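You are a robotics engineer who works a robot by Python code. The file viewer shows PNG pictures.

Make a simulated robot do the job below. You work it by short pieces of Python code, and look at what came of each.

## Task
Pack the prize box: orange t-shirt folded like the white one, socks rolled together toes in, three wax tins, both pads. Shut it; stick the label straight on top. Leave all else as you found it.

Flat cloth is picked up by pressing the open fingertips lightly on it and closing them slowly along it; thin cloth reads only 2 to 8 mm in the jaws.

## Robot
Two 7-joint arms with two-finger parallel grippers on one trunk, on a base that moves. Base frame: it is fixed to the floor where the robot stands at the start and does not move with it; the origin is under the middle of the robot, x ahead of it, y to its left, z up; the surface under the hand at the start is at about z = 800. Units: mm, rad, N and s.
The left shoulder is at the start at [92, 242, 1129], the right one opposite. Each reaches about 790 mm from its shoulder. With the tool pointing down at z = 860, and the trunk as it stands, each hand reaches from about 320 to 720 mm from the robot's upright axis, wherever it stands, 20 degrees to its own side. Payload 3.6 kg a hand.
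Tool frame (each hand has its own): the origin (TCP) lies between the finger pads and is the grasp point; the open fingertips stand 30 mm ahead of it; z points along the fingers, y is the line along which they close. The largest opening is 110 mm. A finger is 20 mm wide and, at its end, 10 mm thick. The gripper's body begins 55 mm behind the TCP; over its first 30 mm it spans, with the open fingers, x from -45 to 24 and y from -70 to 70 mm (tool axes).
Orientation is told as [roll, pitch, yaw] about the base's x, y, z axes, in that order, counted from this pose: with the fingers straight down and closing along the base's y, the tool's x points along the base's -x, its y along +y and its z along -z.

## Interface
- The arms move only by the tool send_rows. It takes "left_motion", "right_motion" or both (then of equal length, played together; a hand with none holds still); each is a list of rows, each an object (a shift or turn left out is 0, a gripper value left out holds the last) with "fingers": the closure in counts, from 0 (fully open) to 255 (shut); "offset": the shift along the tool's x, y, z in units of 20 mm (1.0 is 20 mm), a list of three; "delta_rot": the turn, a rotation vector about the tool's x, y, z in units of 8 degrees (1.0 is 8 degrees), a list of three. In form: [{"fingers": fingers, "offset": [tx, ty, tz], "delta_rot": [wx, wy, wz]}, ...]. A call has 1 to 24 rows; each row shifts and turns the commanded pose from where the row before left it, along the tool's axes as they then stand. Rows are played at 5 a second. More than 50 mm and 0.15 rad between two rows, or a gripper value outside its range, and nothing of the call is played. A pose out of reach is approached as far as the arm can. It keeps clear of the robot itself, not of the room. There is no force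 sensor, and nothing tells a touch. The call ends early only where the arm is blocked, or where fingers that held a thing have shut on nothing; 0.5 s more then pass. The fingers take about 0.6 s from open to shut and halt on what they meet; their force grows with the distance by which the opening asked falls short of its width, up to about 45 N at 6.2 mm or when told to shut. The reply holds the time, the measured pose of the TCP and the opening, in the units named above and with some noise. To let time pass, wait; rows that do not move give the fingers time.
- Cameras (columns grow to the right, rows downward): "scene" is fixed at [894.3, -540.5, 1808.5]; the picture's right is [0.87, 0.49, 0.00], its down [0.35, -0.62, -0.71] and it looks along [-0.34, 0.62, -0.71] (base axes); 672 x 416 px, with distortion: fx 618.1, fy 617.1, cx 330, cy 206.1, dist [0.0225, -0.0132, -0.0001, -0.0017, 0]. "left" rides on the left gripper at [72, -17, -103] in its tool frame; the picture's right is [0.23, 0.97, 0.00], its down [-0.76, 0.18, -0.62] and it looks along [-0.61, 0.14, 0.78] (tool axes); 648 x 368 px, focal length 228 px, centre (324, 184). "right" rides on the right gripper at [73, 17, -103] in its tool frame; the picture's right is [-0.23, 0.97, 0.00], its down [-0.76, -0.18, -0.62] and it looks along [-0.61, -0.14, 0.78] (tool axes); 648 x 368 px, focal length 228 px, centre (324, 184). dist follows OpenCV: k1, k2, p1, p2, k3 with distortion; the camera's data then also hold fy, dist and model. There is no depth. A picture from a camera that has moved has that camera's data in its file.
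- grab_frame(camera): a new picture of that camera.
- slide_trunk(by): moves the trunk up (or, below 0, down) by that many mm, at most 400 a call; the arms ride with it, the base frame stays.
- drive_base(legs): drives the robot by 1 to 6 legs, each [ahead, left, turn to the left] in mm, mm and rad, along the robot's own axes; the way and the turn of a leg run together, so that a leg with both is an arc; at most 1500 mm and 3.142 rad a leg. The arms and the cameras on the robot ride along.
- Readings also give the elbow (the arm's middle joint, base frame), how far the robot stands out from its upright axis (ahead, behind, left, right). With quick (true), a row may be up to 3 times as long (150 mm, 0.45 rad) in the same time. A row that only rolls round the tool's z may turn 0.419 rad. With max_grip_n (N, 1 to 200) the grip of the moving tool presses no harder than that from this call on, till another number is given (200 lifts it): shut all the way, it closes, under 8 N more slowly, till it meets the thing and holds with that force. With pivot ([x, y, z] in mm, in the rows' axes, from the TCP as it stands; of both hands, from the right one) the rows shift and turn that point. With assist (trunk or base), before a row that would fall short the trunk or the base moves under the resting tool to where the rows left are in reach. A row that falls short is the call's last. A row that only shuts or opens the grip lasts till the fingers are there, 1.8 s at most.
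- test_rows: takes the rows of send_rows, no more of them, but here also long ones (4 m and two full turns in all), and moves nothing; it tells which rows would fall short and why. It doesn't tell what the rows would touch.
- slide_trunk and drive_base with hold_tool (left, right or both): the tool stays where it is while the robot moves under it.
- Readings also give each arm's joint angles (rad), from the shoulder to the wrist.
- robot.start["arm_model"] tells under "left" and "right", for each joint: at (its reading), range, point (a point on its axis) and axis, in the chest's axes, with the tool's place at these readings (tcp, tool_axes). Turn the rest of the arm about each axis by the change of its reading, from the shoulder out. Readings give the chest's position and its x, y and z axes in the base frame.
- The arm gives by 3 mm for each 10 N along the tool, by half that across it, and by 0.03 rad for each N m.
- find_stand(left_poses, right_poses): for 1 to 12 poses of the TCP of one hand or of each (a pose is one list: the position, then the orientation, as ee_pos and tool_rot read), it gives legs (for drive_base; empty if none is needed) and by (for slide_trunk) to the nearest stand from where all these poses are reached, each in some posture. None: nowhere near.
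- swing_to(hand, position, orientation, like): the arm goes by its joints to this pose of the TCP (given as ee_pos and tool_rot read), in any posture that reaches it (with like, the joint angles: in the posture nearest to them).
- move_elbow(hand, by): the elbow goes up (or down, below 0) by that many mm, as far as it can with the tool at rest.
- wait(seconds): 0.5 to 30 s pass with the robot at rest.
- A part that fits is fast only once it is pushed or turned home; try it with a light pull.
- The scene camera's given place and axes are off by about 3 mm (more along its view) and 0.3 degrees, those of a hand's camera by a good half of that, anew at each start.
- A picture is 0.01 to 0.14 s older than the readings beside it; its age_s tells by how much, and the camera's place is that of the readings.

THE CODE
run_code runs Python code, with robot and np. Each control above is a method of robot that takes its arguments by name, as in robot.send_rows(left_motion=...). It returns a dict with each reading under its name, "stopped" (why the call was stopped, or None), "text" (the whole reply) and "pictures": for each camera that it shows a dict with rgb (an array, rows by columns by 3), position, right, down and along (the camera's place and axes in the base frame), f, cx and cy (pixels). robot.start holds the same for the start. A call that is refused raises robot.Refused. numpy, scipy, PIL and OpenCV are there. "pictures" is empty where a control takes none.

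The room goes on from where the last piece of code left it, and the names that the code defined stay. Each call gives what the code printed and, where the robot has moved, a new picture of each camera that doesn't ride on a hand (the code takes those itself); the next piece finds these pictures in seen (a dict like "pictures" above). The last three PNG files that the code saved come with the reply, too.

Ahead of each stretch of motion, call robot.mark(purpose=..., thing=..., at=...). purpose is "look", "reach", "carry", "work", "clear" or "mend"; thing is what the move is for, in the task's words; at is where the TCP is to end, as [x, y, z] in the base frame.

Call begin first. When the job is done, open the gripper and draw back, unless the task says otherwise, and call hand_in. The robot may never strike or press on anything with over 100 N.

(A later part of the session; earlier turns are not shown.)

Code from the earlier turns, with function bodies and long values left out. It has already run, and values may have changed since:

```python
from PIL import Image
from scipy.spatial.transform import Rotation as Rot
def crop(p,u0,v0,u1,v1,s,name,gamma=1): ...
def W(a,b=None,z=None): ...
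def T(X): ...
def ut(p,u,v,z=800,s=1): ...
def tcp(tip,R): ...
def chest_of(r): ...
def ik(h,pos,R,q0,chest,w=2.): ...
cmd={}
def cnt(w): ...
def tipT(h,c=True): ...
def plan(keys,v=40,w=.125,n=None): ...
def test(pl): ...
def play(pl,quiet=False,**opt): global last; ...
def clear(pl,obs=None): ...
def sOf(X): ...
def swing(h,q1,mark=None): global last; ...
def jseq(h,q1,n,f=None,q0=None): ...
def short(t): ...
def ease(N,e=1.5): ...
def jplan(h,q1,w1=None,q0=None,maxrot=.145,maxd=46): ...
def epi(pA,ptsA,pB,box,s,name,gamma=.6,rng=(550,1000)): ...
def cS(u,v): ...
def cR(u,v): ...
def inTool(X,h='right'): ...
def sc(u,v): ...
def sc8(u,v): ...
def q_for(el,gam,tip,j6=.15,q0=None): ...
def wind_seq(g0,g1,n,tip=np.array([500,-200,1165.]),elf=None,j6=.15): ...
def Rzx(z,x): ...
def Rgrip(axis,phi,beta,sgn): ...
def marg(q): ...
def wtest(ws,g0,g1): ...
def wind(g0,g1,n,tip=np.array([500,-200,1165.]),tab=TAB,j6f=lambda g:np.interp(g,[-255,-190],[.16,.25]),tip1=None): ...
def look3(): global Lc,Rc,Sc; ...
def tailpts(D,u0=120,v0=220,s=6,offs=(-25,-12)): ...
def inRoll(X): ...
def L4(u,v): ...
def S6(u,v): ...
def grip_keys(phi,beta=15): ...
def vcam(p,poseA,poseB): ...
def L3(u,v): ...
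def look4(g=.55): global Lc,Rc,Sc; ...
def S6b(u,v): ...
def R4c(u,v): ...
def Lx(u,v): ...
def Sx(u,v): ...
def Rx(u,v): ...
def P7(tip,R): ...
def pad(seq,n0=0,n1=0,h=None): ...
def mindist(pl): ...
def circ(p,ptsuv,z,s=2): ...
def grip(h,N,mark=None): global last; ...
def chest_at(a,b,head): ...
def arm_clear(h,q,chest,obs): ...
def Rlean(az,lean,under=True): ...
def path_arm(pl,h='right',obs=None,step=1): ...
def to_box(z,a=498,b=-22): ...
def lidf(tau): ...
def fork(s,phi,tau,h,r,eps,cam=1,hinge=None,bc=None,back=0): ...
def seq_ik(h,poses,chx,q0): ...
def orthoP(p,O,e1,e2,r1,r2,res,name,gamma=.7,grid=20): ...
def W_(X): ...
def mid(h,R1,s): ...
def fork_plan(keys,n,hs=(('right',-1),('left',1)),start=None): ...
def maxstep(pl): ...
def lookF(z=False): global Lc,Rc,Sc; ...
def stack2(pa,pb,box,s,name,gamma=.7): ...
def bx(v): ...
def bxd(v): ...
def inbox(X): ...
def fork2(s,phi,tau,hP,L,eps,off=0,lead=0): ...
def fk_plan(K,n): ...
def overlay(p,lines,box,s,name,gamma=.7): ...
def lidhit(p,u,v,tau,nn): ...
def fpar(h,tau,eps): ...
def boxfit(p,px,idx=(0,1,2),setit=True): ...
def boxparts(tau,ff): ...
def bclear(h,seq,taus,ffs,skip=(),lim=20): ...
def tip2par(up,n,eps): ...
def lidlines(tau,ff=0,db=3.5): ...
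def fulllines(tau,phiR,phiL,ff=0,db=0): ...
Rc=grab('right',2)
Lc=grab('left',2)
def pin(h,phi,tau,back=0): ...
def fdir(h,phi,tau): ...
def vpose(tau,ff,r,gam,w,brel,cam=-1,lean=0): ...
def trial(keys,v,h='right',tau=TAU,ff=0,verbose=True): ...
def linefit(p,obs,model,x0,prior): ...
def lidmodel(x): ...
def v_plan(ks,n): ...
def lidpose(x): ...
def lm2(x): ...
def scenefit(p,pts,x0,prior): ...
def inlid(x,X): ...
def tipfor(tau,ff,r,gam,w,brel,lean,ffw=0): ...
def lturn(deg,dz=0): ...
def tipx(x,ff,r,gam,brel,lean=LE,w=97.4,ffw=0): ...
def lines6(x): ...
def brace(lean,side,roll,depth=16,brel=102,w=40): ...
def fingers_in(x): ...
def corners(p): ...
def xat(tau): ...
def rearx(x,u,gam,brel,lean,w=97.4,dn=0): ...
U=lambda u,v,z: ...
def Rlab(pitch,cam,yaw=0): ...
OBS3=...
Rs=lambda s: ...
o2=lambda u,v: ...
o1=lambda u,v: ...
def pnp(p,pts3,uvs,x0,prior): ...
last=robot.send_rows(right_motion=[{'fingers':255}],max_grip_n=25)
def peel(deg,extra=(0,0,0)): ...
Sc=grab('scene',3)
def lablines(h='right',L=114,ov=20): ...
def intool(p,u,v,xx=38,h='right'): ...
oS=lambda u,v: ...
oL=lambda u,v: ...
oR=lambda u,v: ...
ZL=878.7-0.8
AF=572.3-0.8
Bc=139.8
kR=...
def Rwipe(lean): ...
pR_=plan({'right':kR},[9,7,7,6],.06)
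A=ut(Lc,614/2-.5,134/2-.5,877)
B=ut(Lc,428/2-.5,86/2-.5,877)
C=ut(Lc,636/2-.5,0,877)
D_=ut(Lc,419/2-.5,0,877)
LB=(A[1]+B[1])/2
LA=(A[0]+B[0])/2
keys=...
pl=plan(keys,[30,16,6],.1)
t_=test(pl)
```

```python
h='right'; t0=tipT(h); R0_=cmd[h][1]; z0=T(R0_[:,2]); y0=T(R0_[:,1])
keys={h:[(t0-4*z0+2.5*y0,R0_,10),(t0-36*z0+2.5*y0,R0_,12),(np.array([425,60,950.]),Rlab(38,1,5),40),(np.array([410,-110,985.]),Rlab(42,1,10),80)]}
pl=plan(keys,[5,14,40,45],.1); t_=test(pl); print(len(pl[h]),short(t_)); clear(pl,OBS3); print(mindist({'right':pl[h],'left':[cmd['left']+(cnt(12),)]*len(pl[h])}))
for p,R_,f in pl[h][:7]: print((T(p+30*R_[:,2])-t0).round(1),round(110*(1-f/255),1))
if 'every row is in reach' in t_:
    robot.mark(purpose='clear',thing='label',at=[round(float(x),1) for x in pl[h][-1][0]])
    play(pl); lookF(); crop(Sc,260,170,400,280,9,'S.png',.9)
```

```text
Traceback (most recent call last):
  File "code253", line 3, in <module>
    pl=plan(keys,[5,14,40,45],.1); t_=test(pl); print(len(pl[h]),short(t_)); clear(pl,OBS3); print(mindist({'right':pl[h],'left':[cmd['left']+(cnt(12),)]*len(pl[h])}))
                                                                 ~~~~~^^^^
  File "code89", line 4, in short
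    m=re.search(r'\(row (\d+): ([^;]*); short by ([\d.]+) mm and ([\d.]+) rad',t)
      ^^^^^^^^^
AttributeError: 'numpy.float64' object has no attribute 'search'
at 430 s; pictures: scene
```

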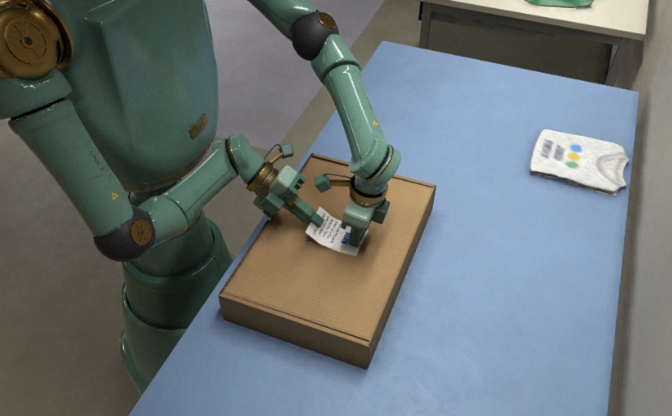

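```python
import re
print(t_[:900])
```

```text
right hand would fall short: row 5 (row 5: the arm would meet the robot's body; short by 9.0 mm and 0.0 rad; another posture of the arm reaches the last pose; with assist the robot looks for a place from which the rows are in reach)
at 430 s; pictures: none, as the robot has not moved
```

```python
for back,side in ((26,10),(24,18),(20,25)):
    keys={h:[(t0-3*z0+2.5*y0,R0_,10),(t0-back*z0+2.5*y0+[0,-side,0],R0_,12),(np.array([455,50,930.]),Rlab(36,1,8),35),(np.array([430,-120,975.]),Rlab(40,1,12),80)]}
    pl=plan(keys,[5,12,35,45],.1); t_=test(pl); print(back,side,len(pl[h]),short(t_))
    if 'every row is in reach' in t_: break
clear(pl,OBS3); print(mindist({'right':pl[h],'left':[cmd['left']+(cnt(12),)]*len(pl[h])}))
for p,R_,f in pl[h][:8]: print(np.round(cmd[h][1].T@W(T(p+30*R_[:,2])-t0),1),round(110*(1-f/255),1))
```

```text
26 10 11 OK
 clear right {'fing-box': (6, 0), 'body-box': (11, 0)}
(26, 0)
[ 0.   1.9 -2.2] 8.1
[-1.5  2.7 -9.6] 10.7
[ -7.    1.7 -22.4] 11.7
[-21.1   4.9 -29.9] 17.7
[-57.4   9.8 -35.8] 27.0
[-95.   14.8 -42.4] 36.3
[-132.3   19.8  -51.6] 45.0
[-172.7   25.   -62.5] 53.7
at 430 s; pictures: scene
```

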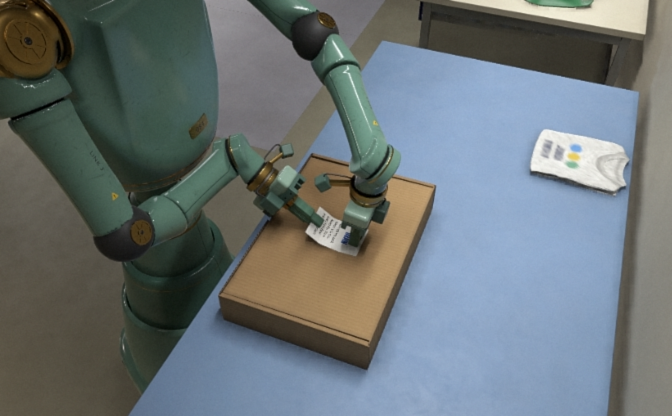

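```python
robot.mark(purpose='clear',thing='label',at=[round(float(x),1) for x in pl[h][-1][0]])
play(pl); lookF(); crop(Sc,260,170,400,280,9,'S.png',.9)
```

```text
rows 11
stopped: None t 432.3
left tipT [551.1 144.4 878.8] zT [-0.14, -0.0, -0.99] yT [-0.0, 1.0, 0.0] w 11.9 q [1.07, -0.03, -1.5, 0.8, 1.7, -1.62, 1.35] elb [ 391.6  338.5 1195.2]
right tipT [ 429.8 -119.7  976.4] zT [0.751, 0.158, -0.641] yT [0.63, 0.13, 0.77] w 80.2 q [0.69, 1.28, -1.69, 2.37, -0.1, -1.14, -2.74] elb [ 191.7 -397.  1259. ]
base [ 87.4 135.9] 0.03 chest [ 103.5  136.2 1354.6] [-468.0, 295.0]
 err left [ 0.1 -0.4  3.1] [-0.0, 0.0, 0.001]
 err right [-0.2  0.3  1.4] [0.0, -0.002, -0.002]
at 432 s; pictures: scene, R.png, L.png, S.png
```

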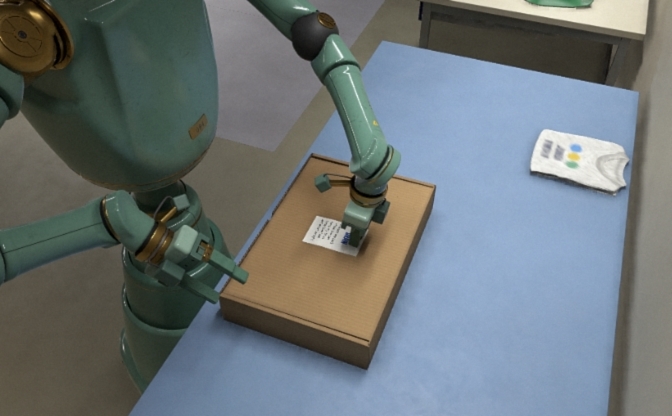

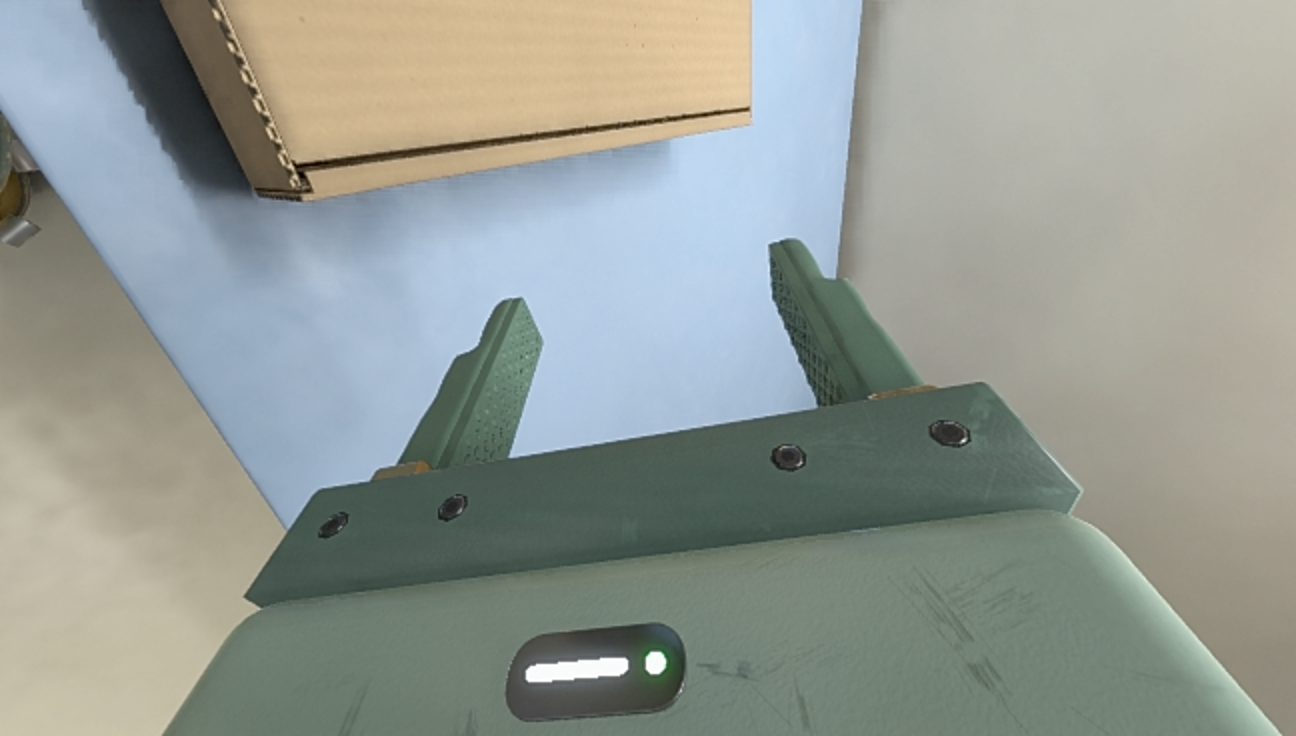

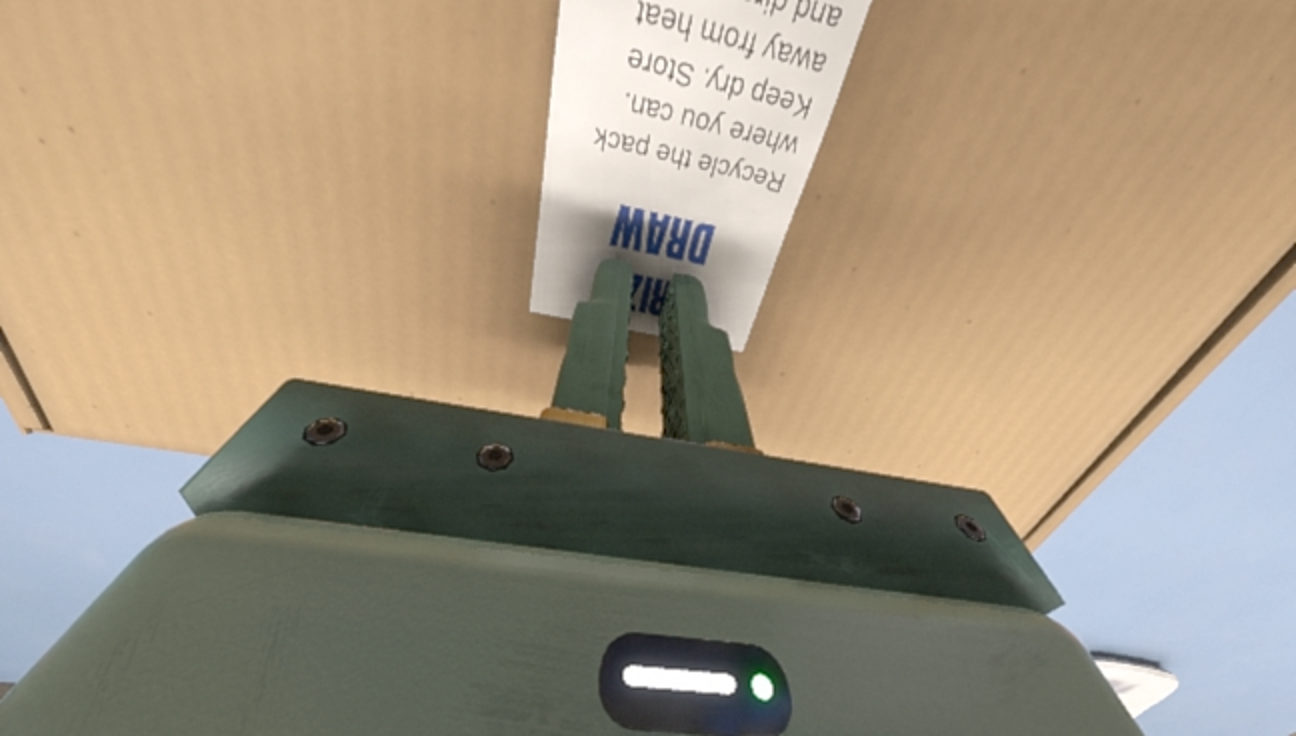

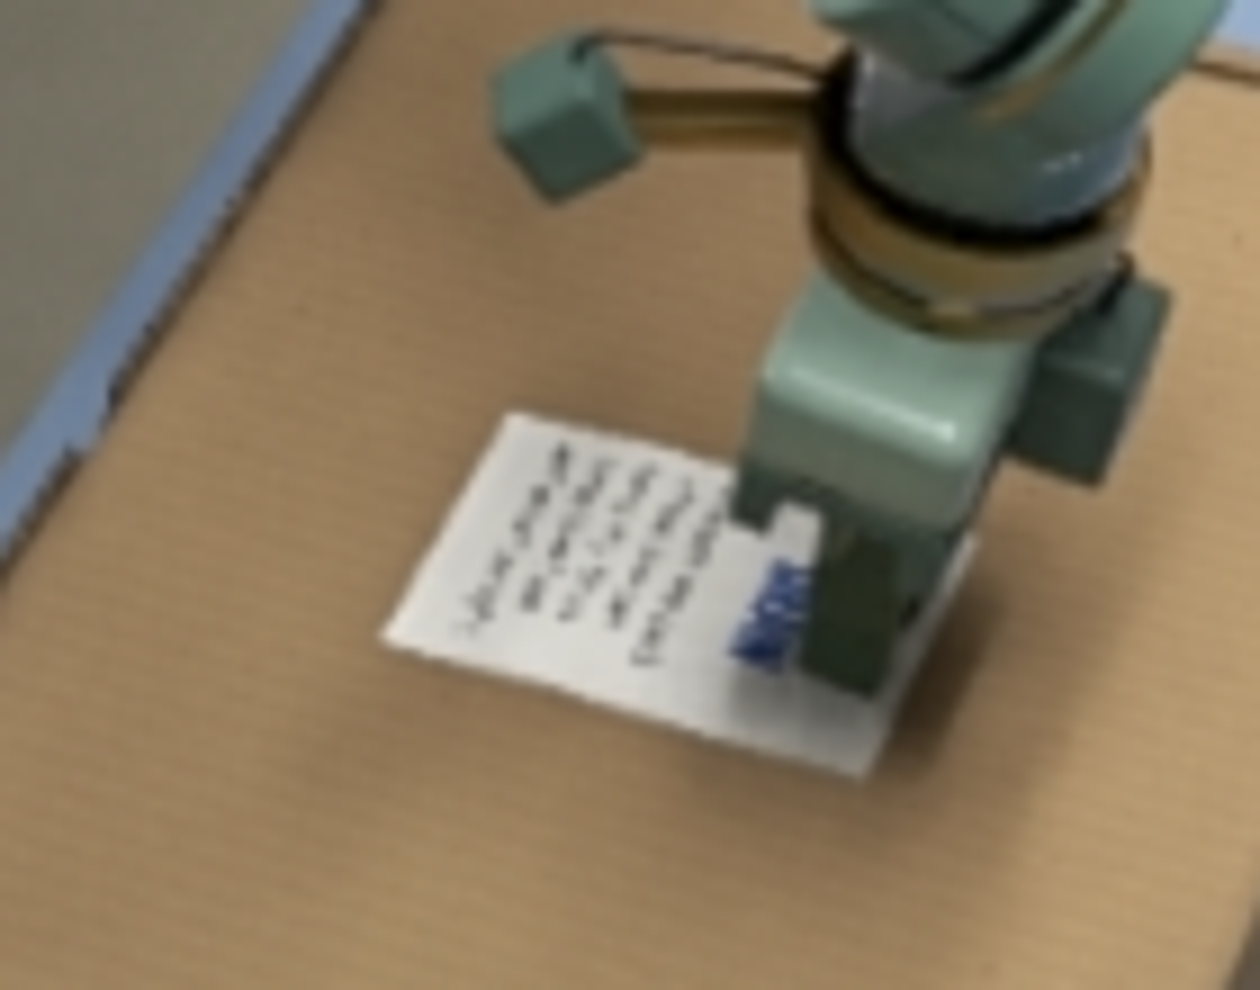

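```python
Sw0=Sc; Lw0=Lc
pl=plan({'left':[(np.array([521,LB,875.2]),Rwipe(-2),12)]},12,.06); t_=test(pl); print(len(pl['left']),short(t_))
robot.mark(purpose='work',thing='label',at=[round(float(x),1) for x in pl['left'][-1][0]])
play(pl); lookF()
stack2(Sw0,Sc,(290,195,400,380),5,'S.png',.9)
```

```text
5 OK
rows 5
stopped: None t 433.7
left tipT [522.4 144.  877.4] zT [-0.029, 0.0, -1.0] yT [0.0, 1.0, -0.0] w 11.9 q [1.06, 0.11, -1.6, 1.17, 1.57, -1.55, 1.59] elb [ 390.6  381.9 1189.9]
right tipT [ 430.1 -119.9  976.1] zT [0.751, 0.159, -0.641] yT [0.63, 0.13, 0.77] w 80.2 q [0.68, 1.28, -1.69, 2.38, -0.1, -1.14, -2.74] elb [ 191.7 -397.  1258.2]
base [ 87.4 135.9] 0.03 chest [ 104.7  135.9 1354.2] [-468.0, 295.0]
 err left [ 1.4 -0.9  2.2] [-0.0, -0.006, -0.0]
 err right [0.1 0.1 1.1] [0.002, -0.002, -0.002]
at 434 s; pictures: scene, R.png, L.png, S.png
```

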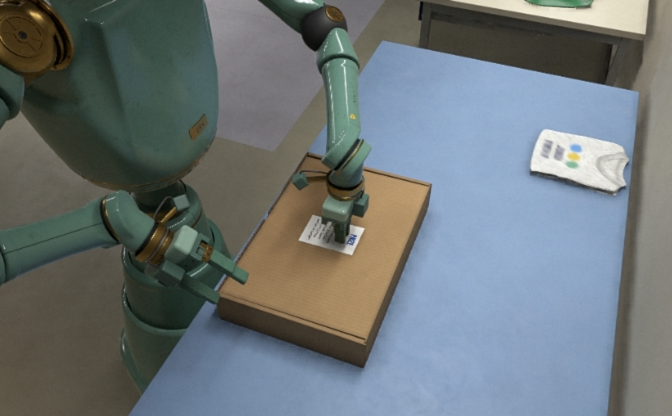

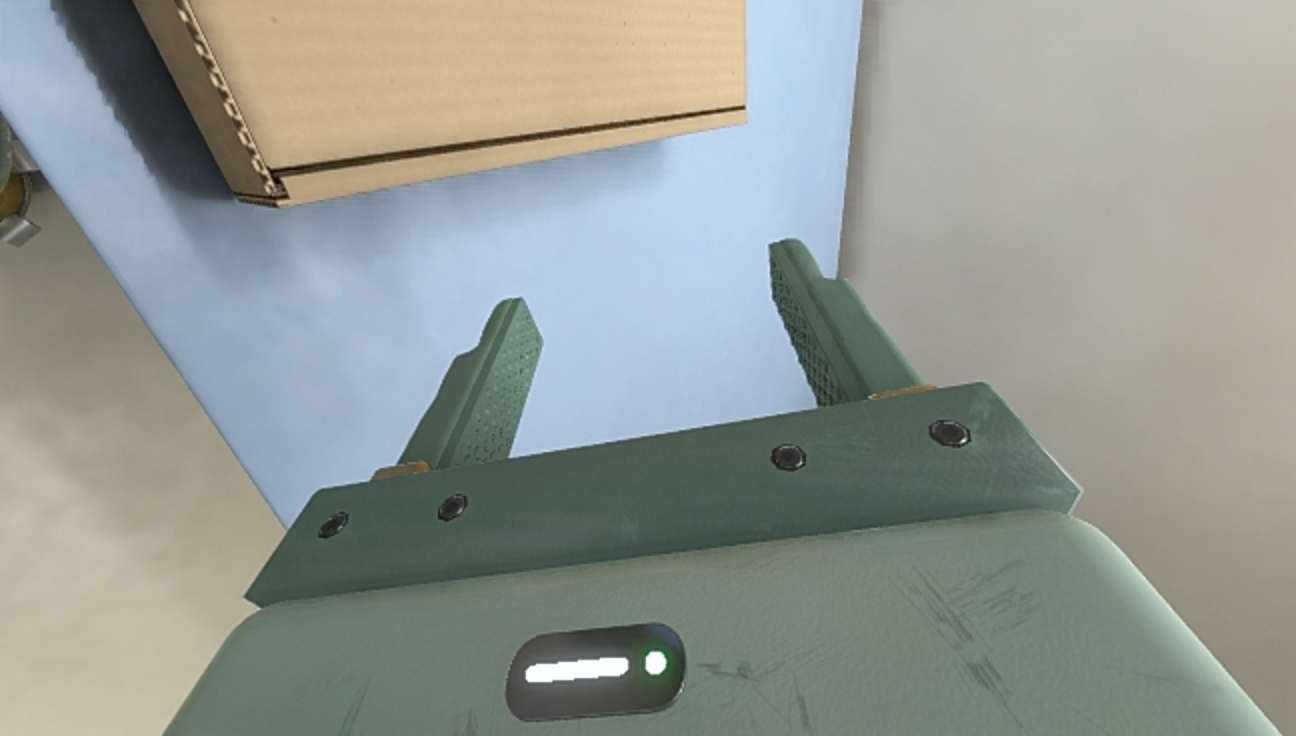

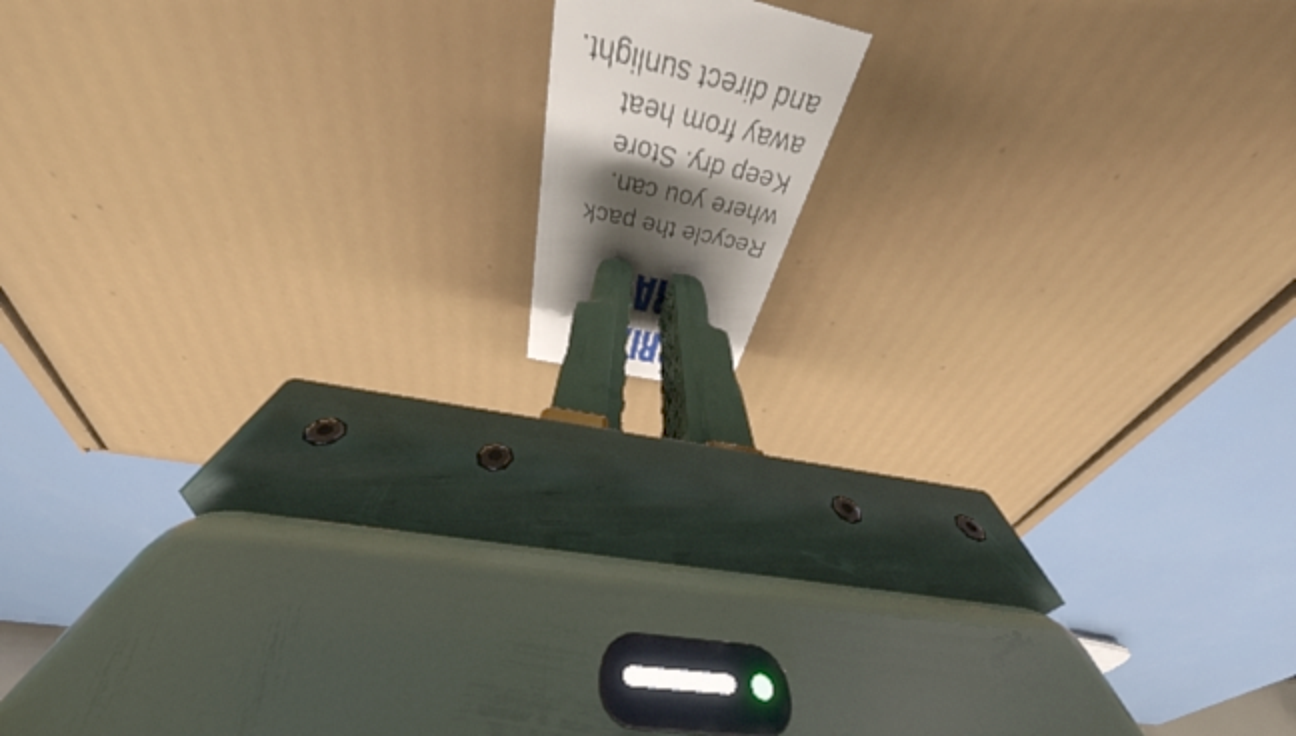

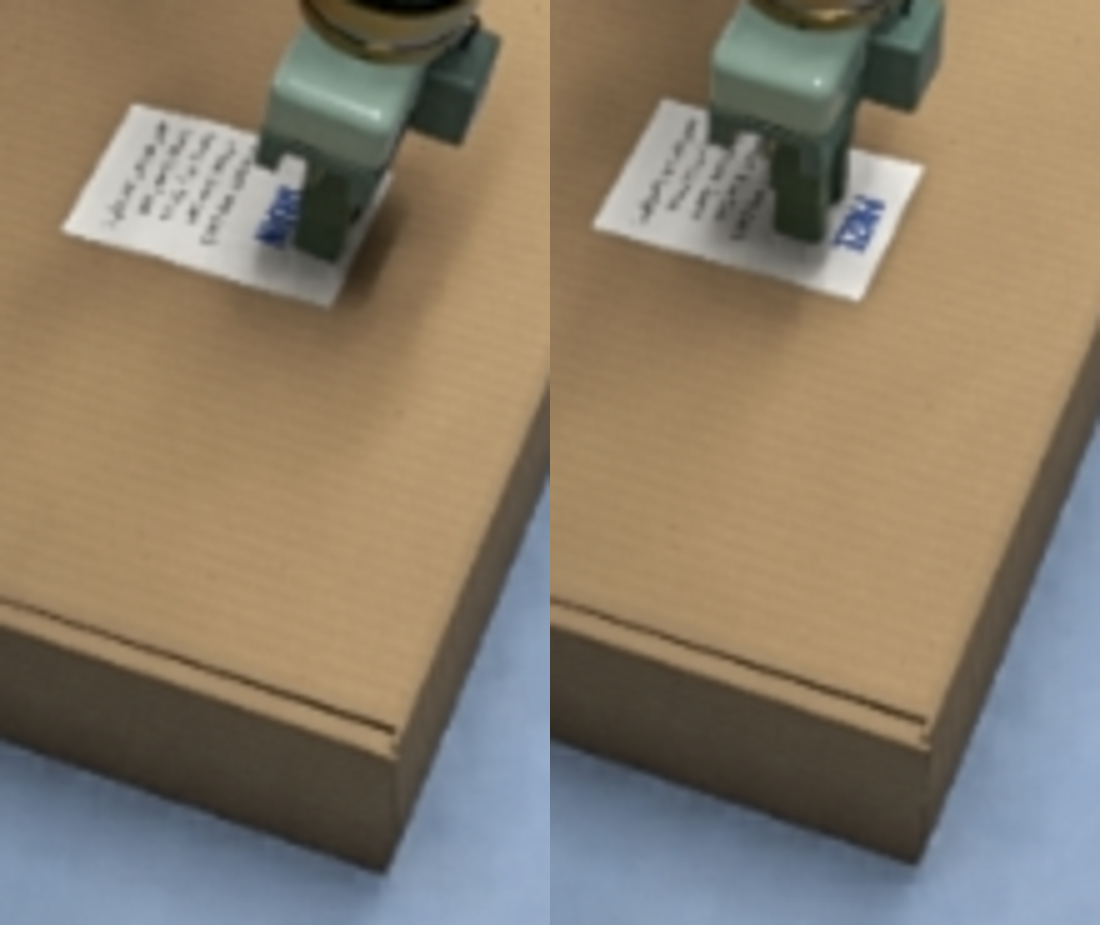

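```python
Sw1=Sc
pl=plan({'left':[(np.array([456,LB,875.2]),Rwipe(0),12)]},14,.06); t_=test(pl); print(len(pl['left']),short(t_))
robot.mark(purpose='work',thing='label',at=[round(float(x),1) for x in pl['left'][-1][0]])
play(pl); lookF()
stack2(Sw1,Sc,(280,195,390,380),5,'S.png',.9)
```

```text
7 OK
rows 7
stopped: None t 435.6
left tipT [456.7 144.8 876.4] zT [0.003, -0.0, -1.0] yT [0.0, 1.0, 0.0] w 11.9 q [1.03, 0.2, -1.68, 1.5, 1.47, -1.59, 1.86] elb [ 382.4  411.9 1180. ]
right tipT [ 430.1 -120.   976.1] zT [0.751, 0.158, -0.641] yT [0.63, 0.13, 0.77] w 80.2 q [0.68, 1.28, -1.69, 2.38, -0.1, -1.14, -2.74] elb [ 191.8 -396.8 1258.9]
base [ 87.4 135.9] 0.03 chest [ 104.6  135.8 1354.3] [-468.0, 295.0]
 err left [ 0.7 -0.1  1.2] [-0.0, -0.003, -0.001]
 err right [ 0.1 -0.   1.1] [0.0, -0.002, -0.002]
at 436 s; pictures: scene, R.png, L.png, S.png
```

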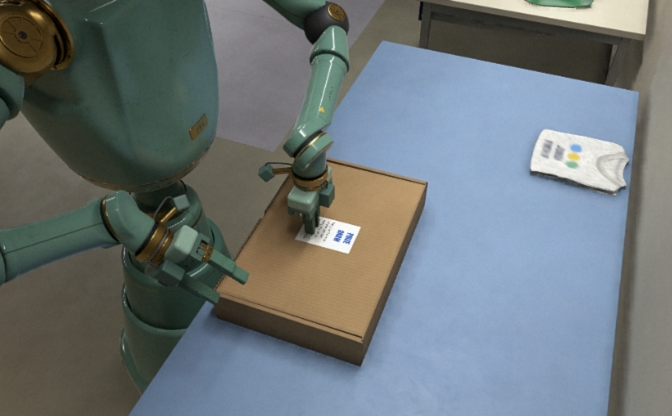

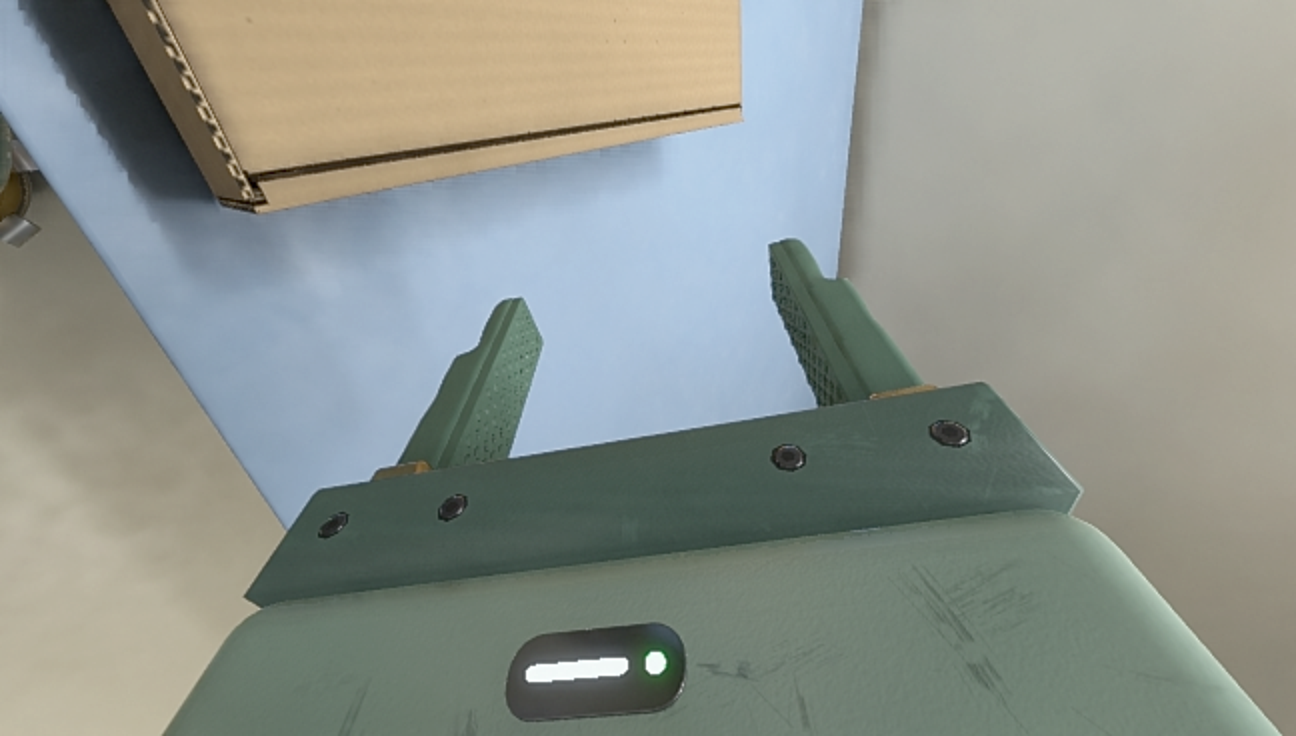

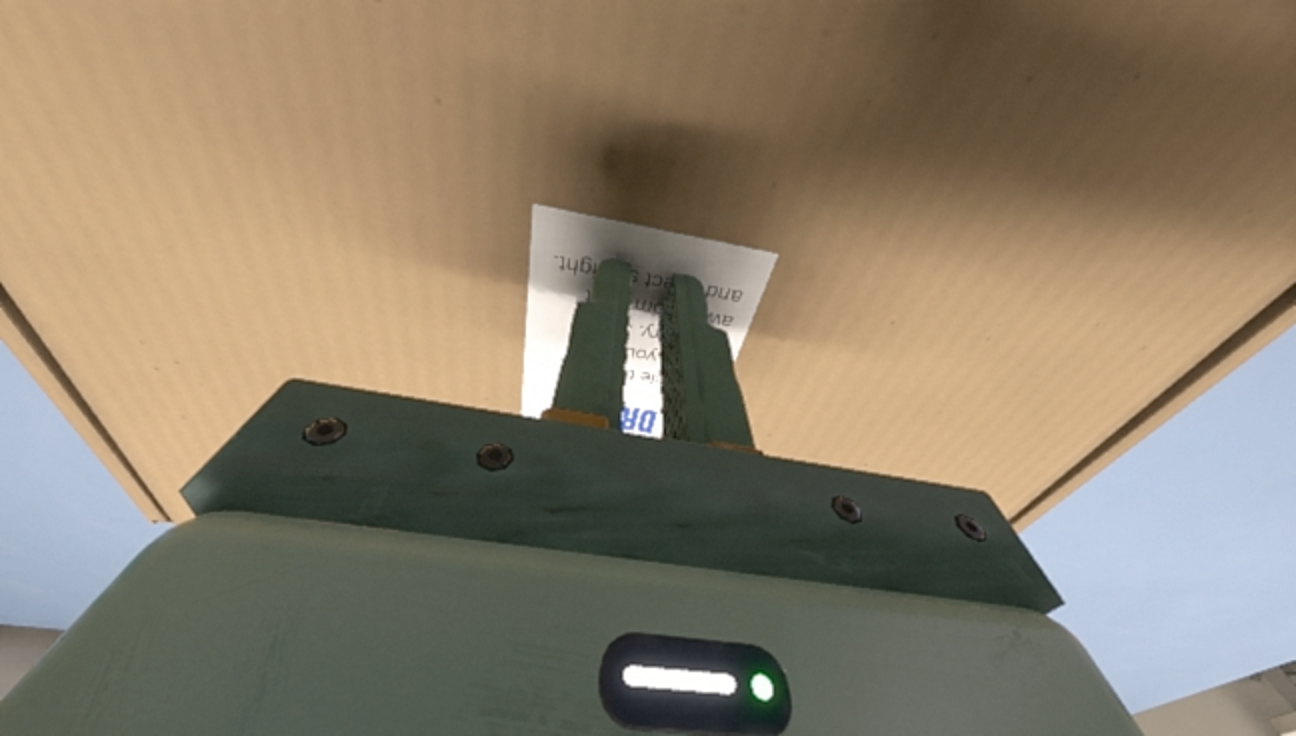

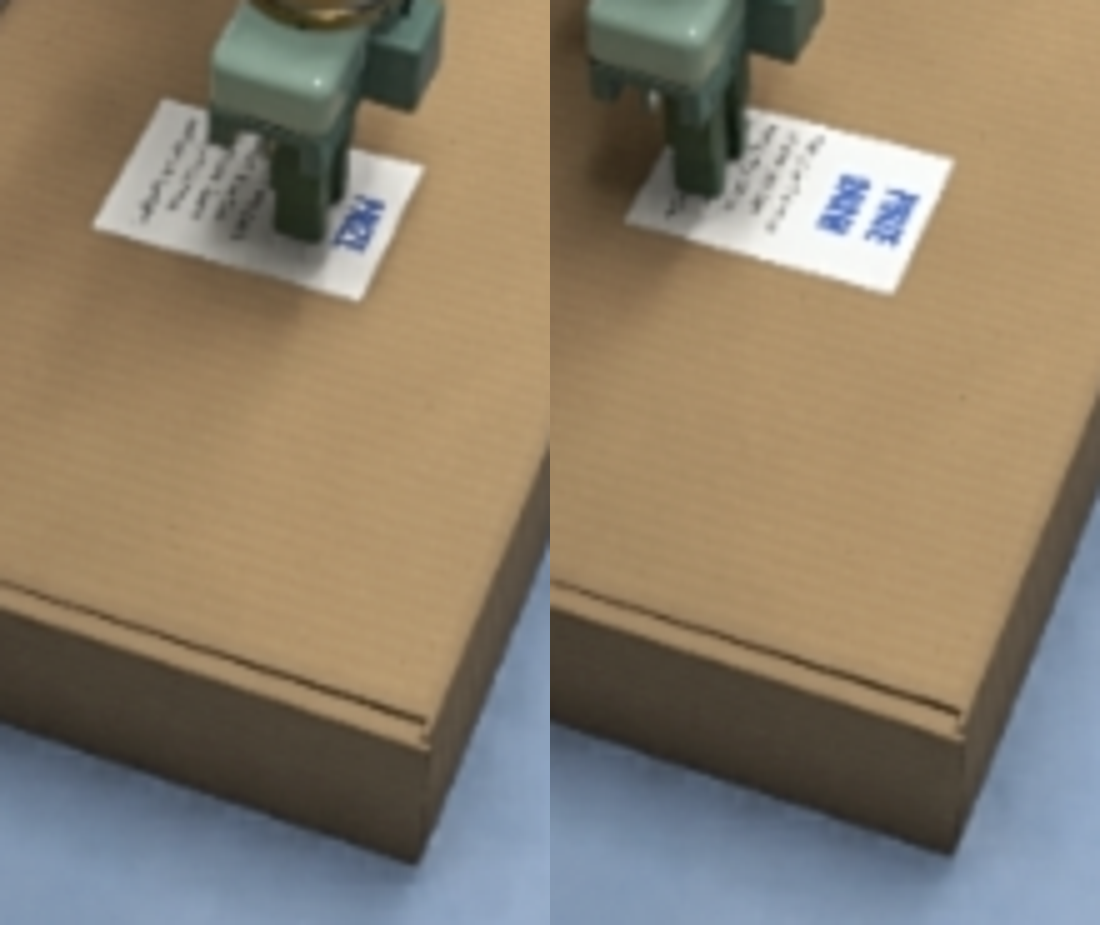

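```python
Sw2=Sc
keys={'left':[(np.array([452,LB,874.6]),Rwipe(0),46),(np.array([452,LB,873.6]),Rwipe(0),46),(np.array([500,LB,874.3]),Rwipe(0),46),(np.array([545,LB,874.9]),Rwipe(0),46)]}
pl=plan(keys,[2,1,13,13],.06); t_=test(pl); print(len(pl['left']),short(t_))
robot.mark(purpose='work',thing='label',at=[round(float(x),1) for x in pl['left'][-1][0]])
play(pl); lookF()
stack2(Sw2,Sc,(280,195,390,380),5,'S.png',.9)
```

```text
13 OK
rows 13
stopped: None t 438.8
left tipT [542.6 144.2 876.3] zT [0.0, 0.0, -1.0] yT [0.01, 1.0, 0.0] w 46.6 q [1.06, 0.08, -1.57, 1.08, 1.54, -1.53, 1.52] elb [ 391.6  371.5 1190.1]
right tipT [ 429.5 -119.9  976.3] zT [0.751, 0.158, -0.641] yT [0.63, 0.13, 0.77] w 80.2 q [0.68, 1.28, -1.69, 2.38, -0.1, -1.14, -2.74] elb [ 191.8 -397.  1258. ]
base [ 87.4 135.9] 0.03 chest [ 103.7  136.2 1354.2] [-468.0, 295.0]
 err left [-2.4 -0.7  1.4] [0.0, 0.0, -0.005]
 err right [-0.5  0.1  1.3] [0.0, -0.002, -0.002]
at 439 s; pictures: scene, R.png, L.png, S.png
```

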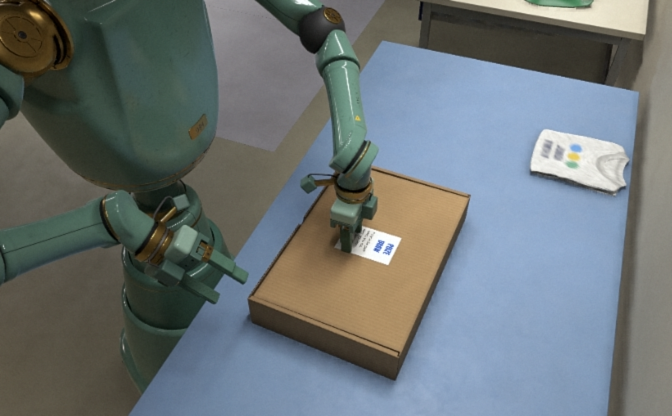

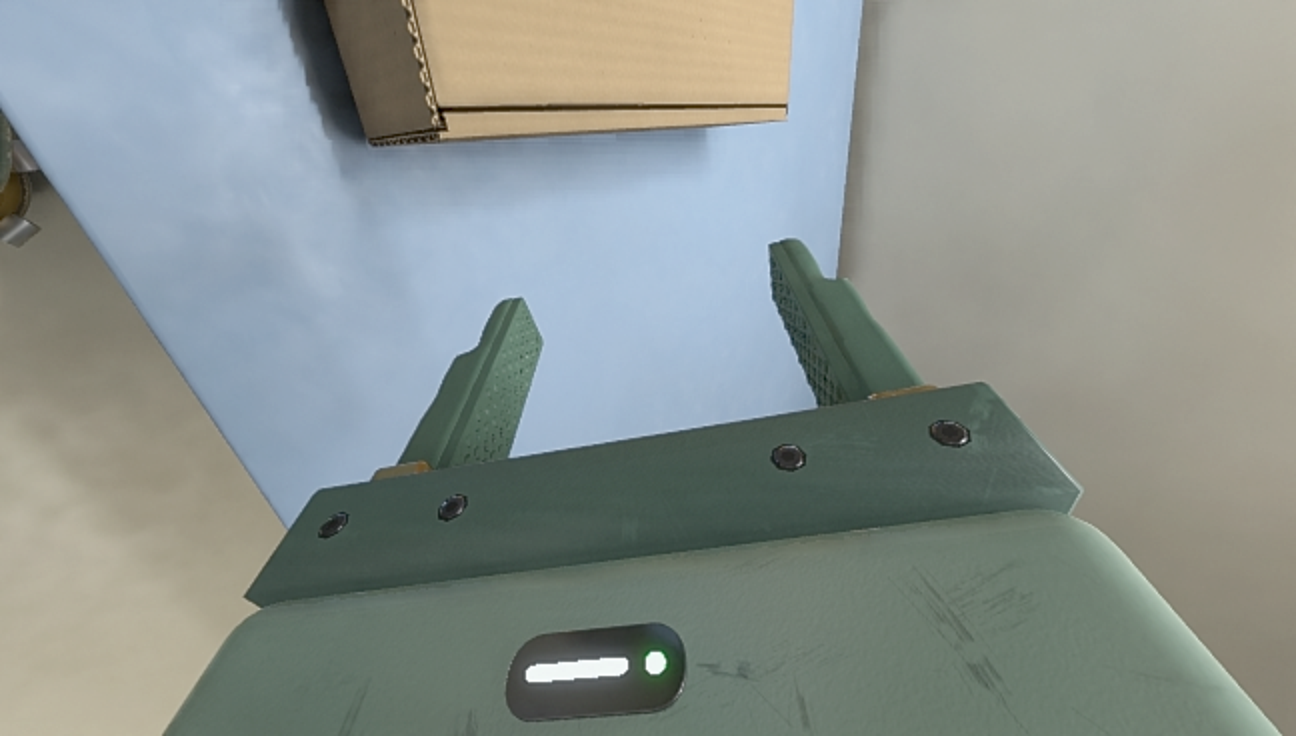

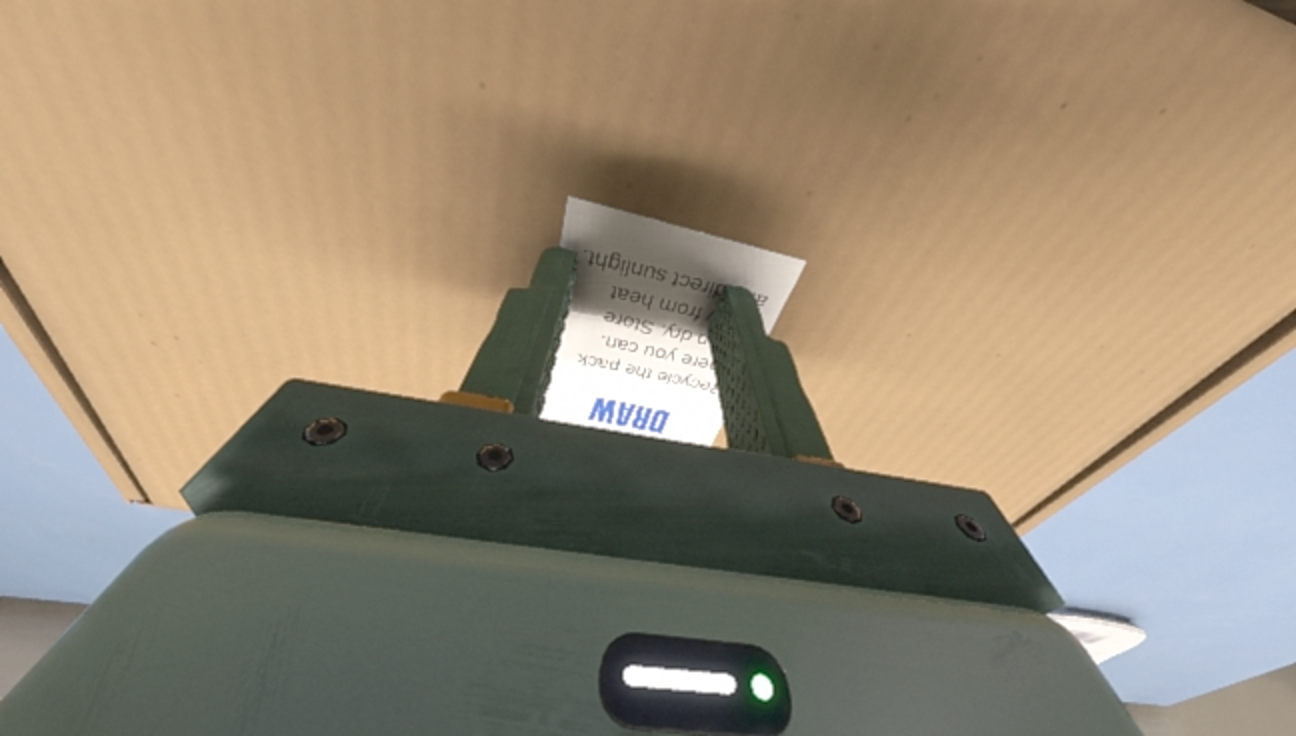

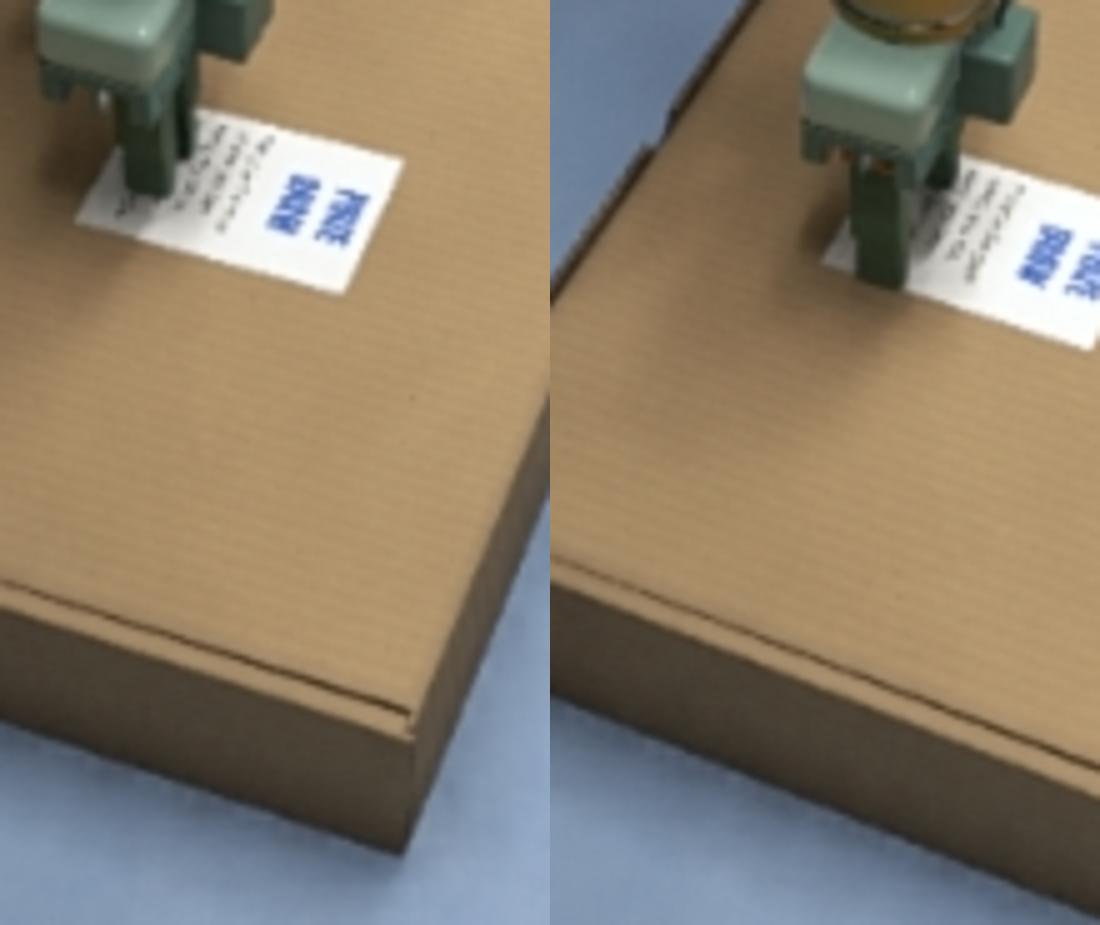

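```python
im=Image.new('RGB',(1800,600))
BB=((235,285,295,345),(365,335,425,395),(440,175,500,235))
for i,(u0,v0,u1,v1) in enumerate(BB):
    a=(255*(Sc['rgb'][v0:v1,u0:u1]/255.)**.7).astype(np.uint8); im.paste(Image.fromarray(a).resize((600,600),Image.BICUBIC),(600*i,0))
im.save('b.png')
```

```text
at 439 s; pictures: b.png
```

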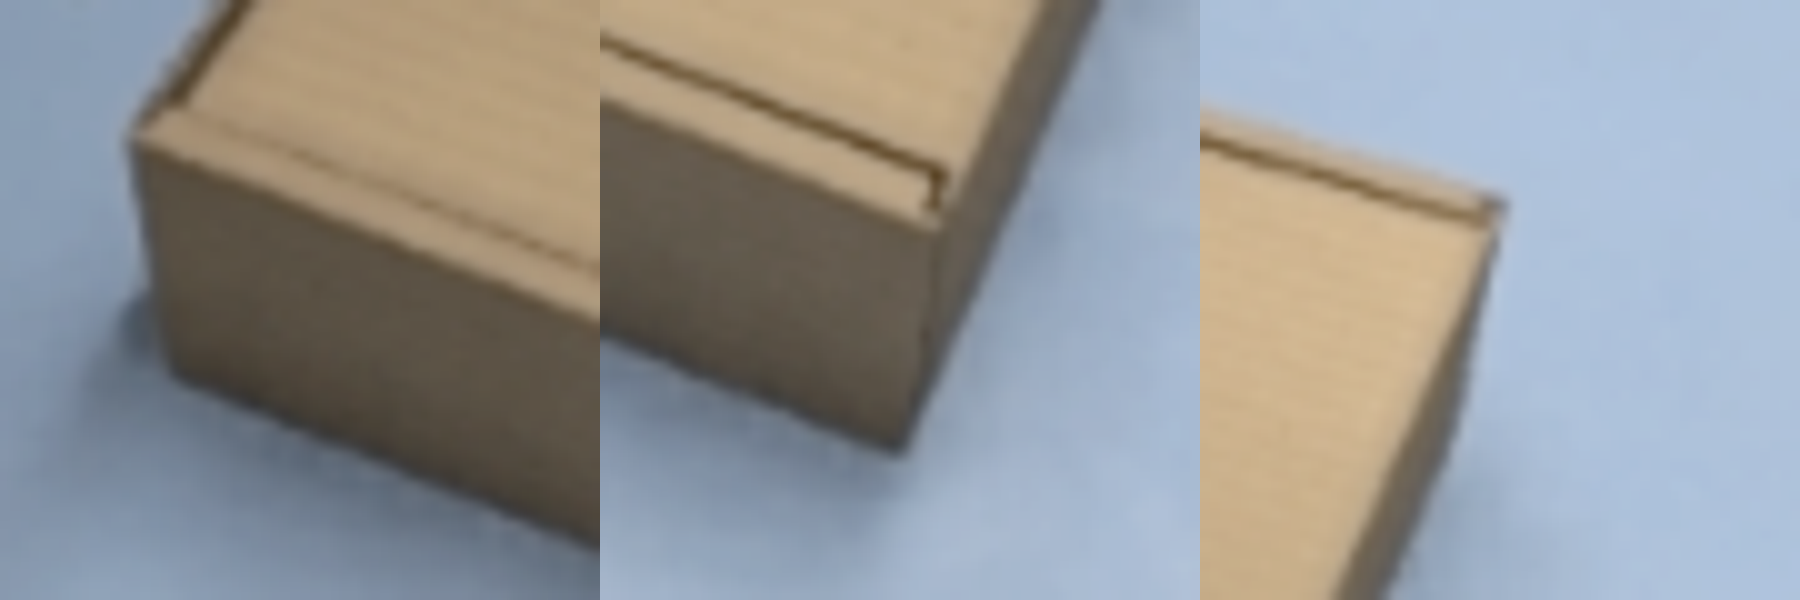

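```python
boxfit(Sc,[(235+17.2,285+37.6),(365+30.2,335+45.8),(440+30.7,175+20.3)],setit=False)
print(tipT('left'),tipT('left',False))
```

```text
scene hinge [725.1 142. ] psi -2.74 res [[0.4, 0.4], [-0.1, -0.2], [-0.3, -0.2]]
[545.  144.8 874.9] [542.6 144.2 876.3]
at 439 s; pictures: none, as the robot has not moved
```

```python
Sw3=Sc
Rw=Rot.from_rotvec([0,0,np.radians(2.5)]).as_matrix()@Rwipe(0)
keys={'left':[(np.array([540,LB,873.8]),Rwipe(0),None),(np.array([472,LB-7,873.6]),Rw,None)]}
pl=plan(keys,[4,13],.06); t_=test(pl); print(len(pl['left']),short(t_))
robot.mark(purpose='mend',thing='prize box',at=[round(float(x),1) for x in pl['left'][-1][0]])
play(pl); lookF(); corners(Sc)
```

```text
9 OK
rows 9
stopped: None t 441.0
left tipT [473.2 138.1 876. ] zT [0.011, 0.0, -1.0] yT [-0.04, 1.0, 0.0] w 46.6 q [1.03, 0.17, -1.66, 1.41, 1.48, -1.57, 1.85] elb [ 384.9  400.7 1183.2]
right tipT [ 430.1 -119.9  976. ] zT [0.751, 0.159, -0.641] yT [0.63, 0.13, 0.77] w 80.2 q [0.68, 1.28, -1.69, 2.37, -0.1, -1.14, -2.74] elb [ 191.8 -396.  1258.9]
base [ 87.4 135.9] 0.03 chest [ 104.4  135.7 1355.2] [-468.0, 295.0]
 err left [1.2 0.3 2.4] [0.0, -0.011, -0.003]
 err right [0.1 0.1 1. ] [0.002, -0.002, -0.002]
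at 441 s; pictures: scene, R.png, L.png, b.png
```

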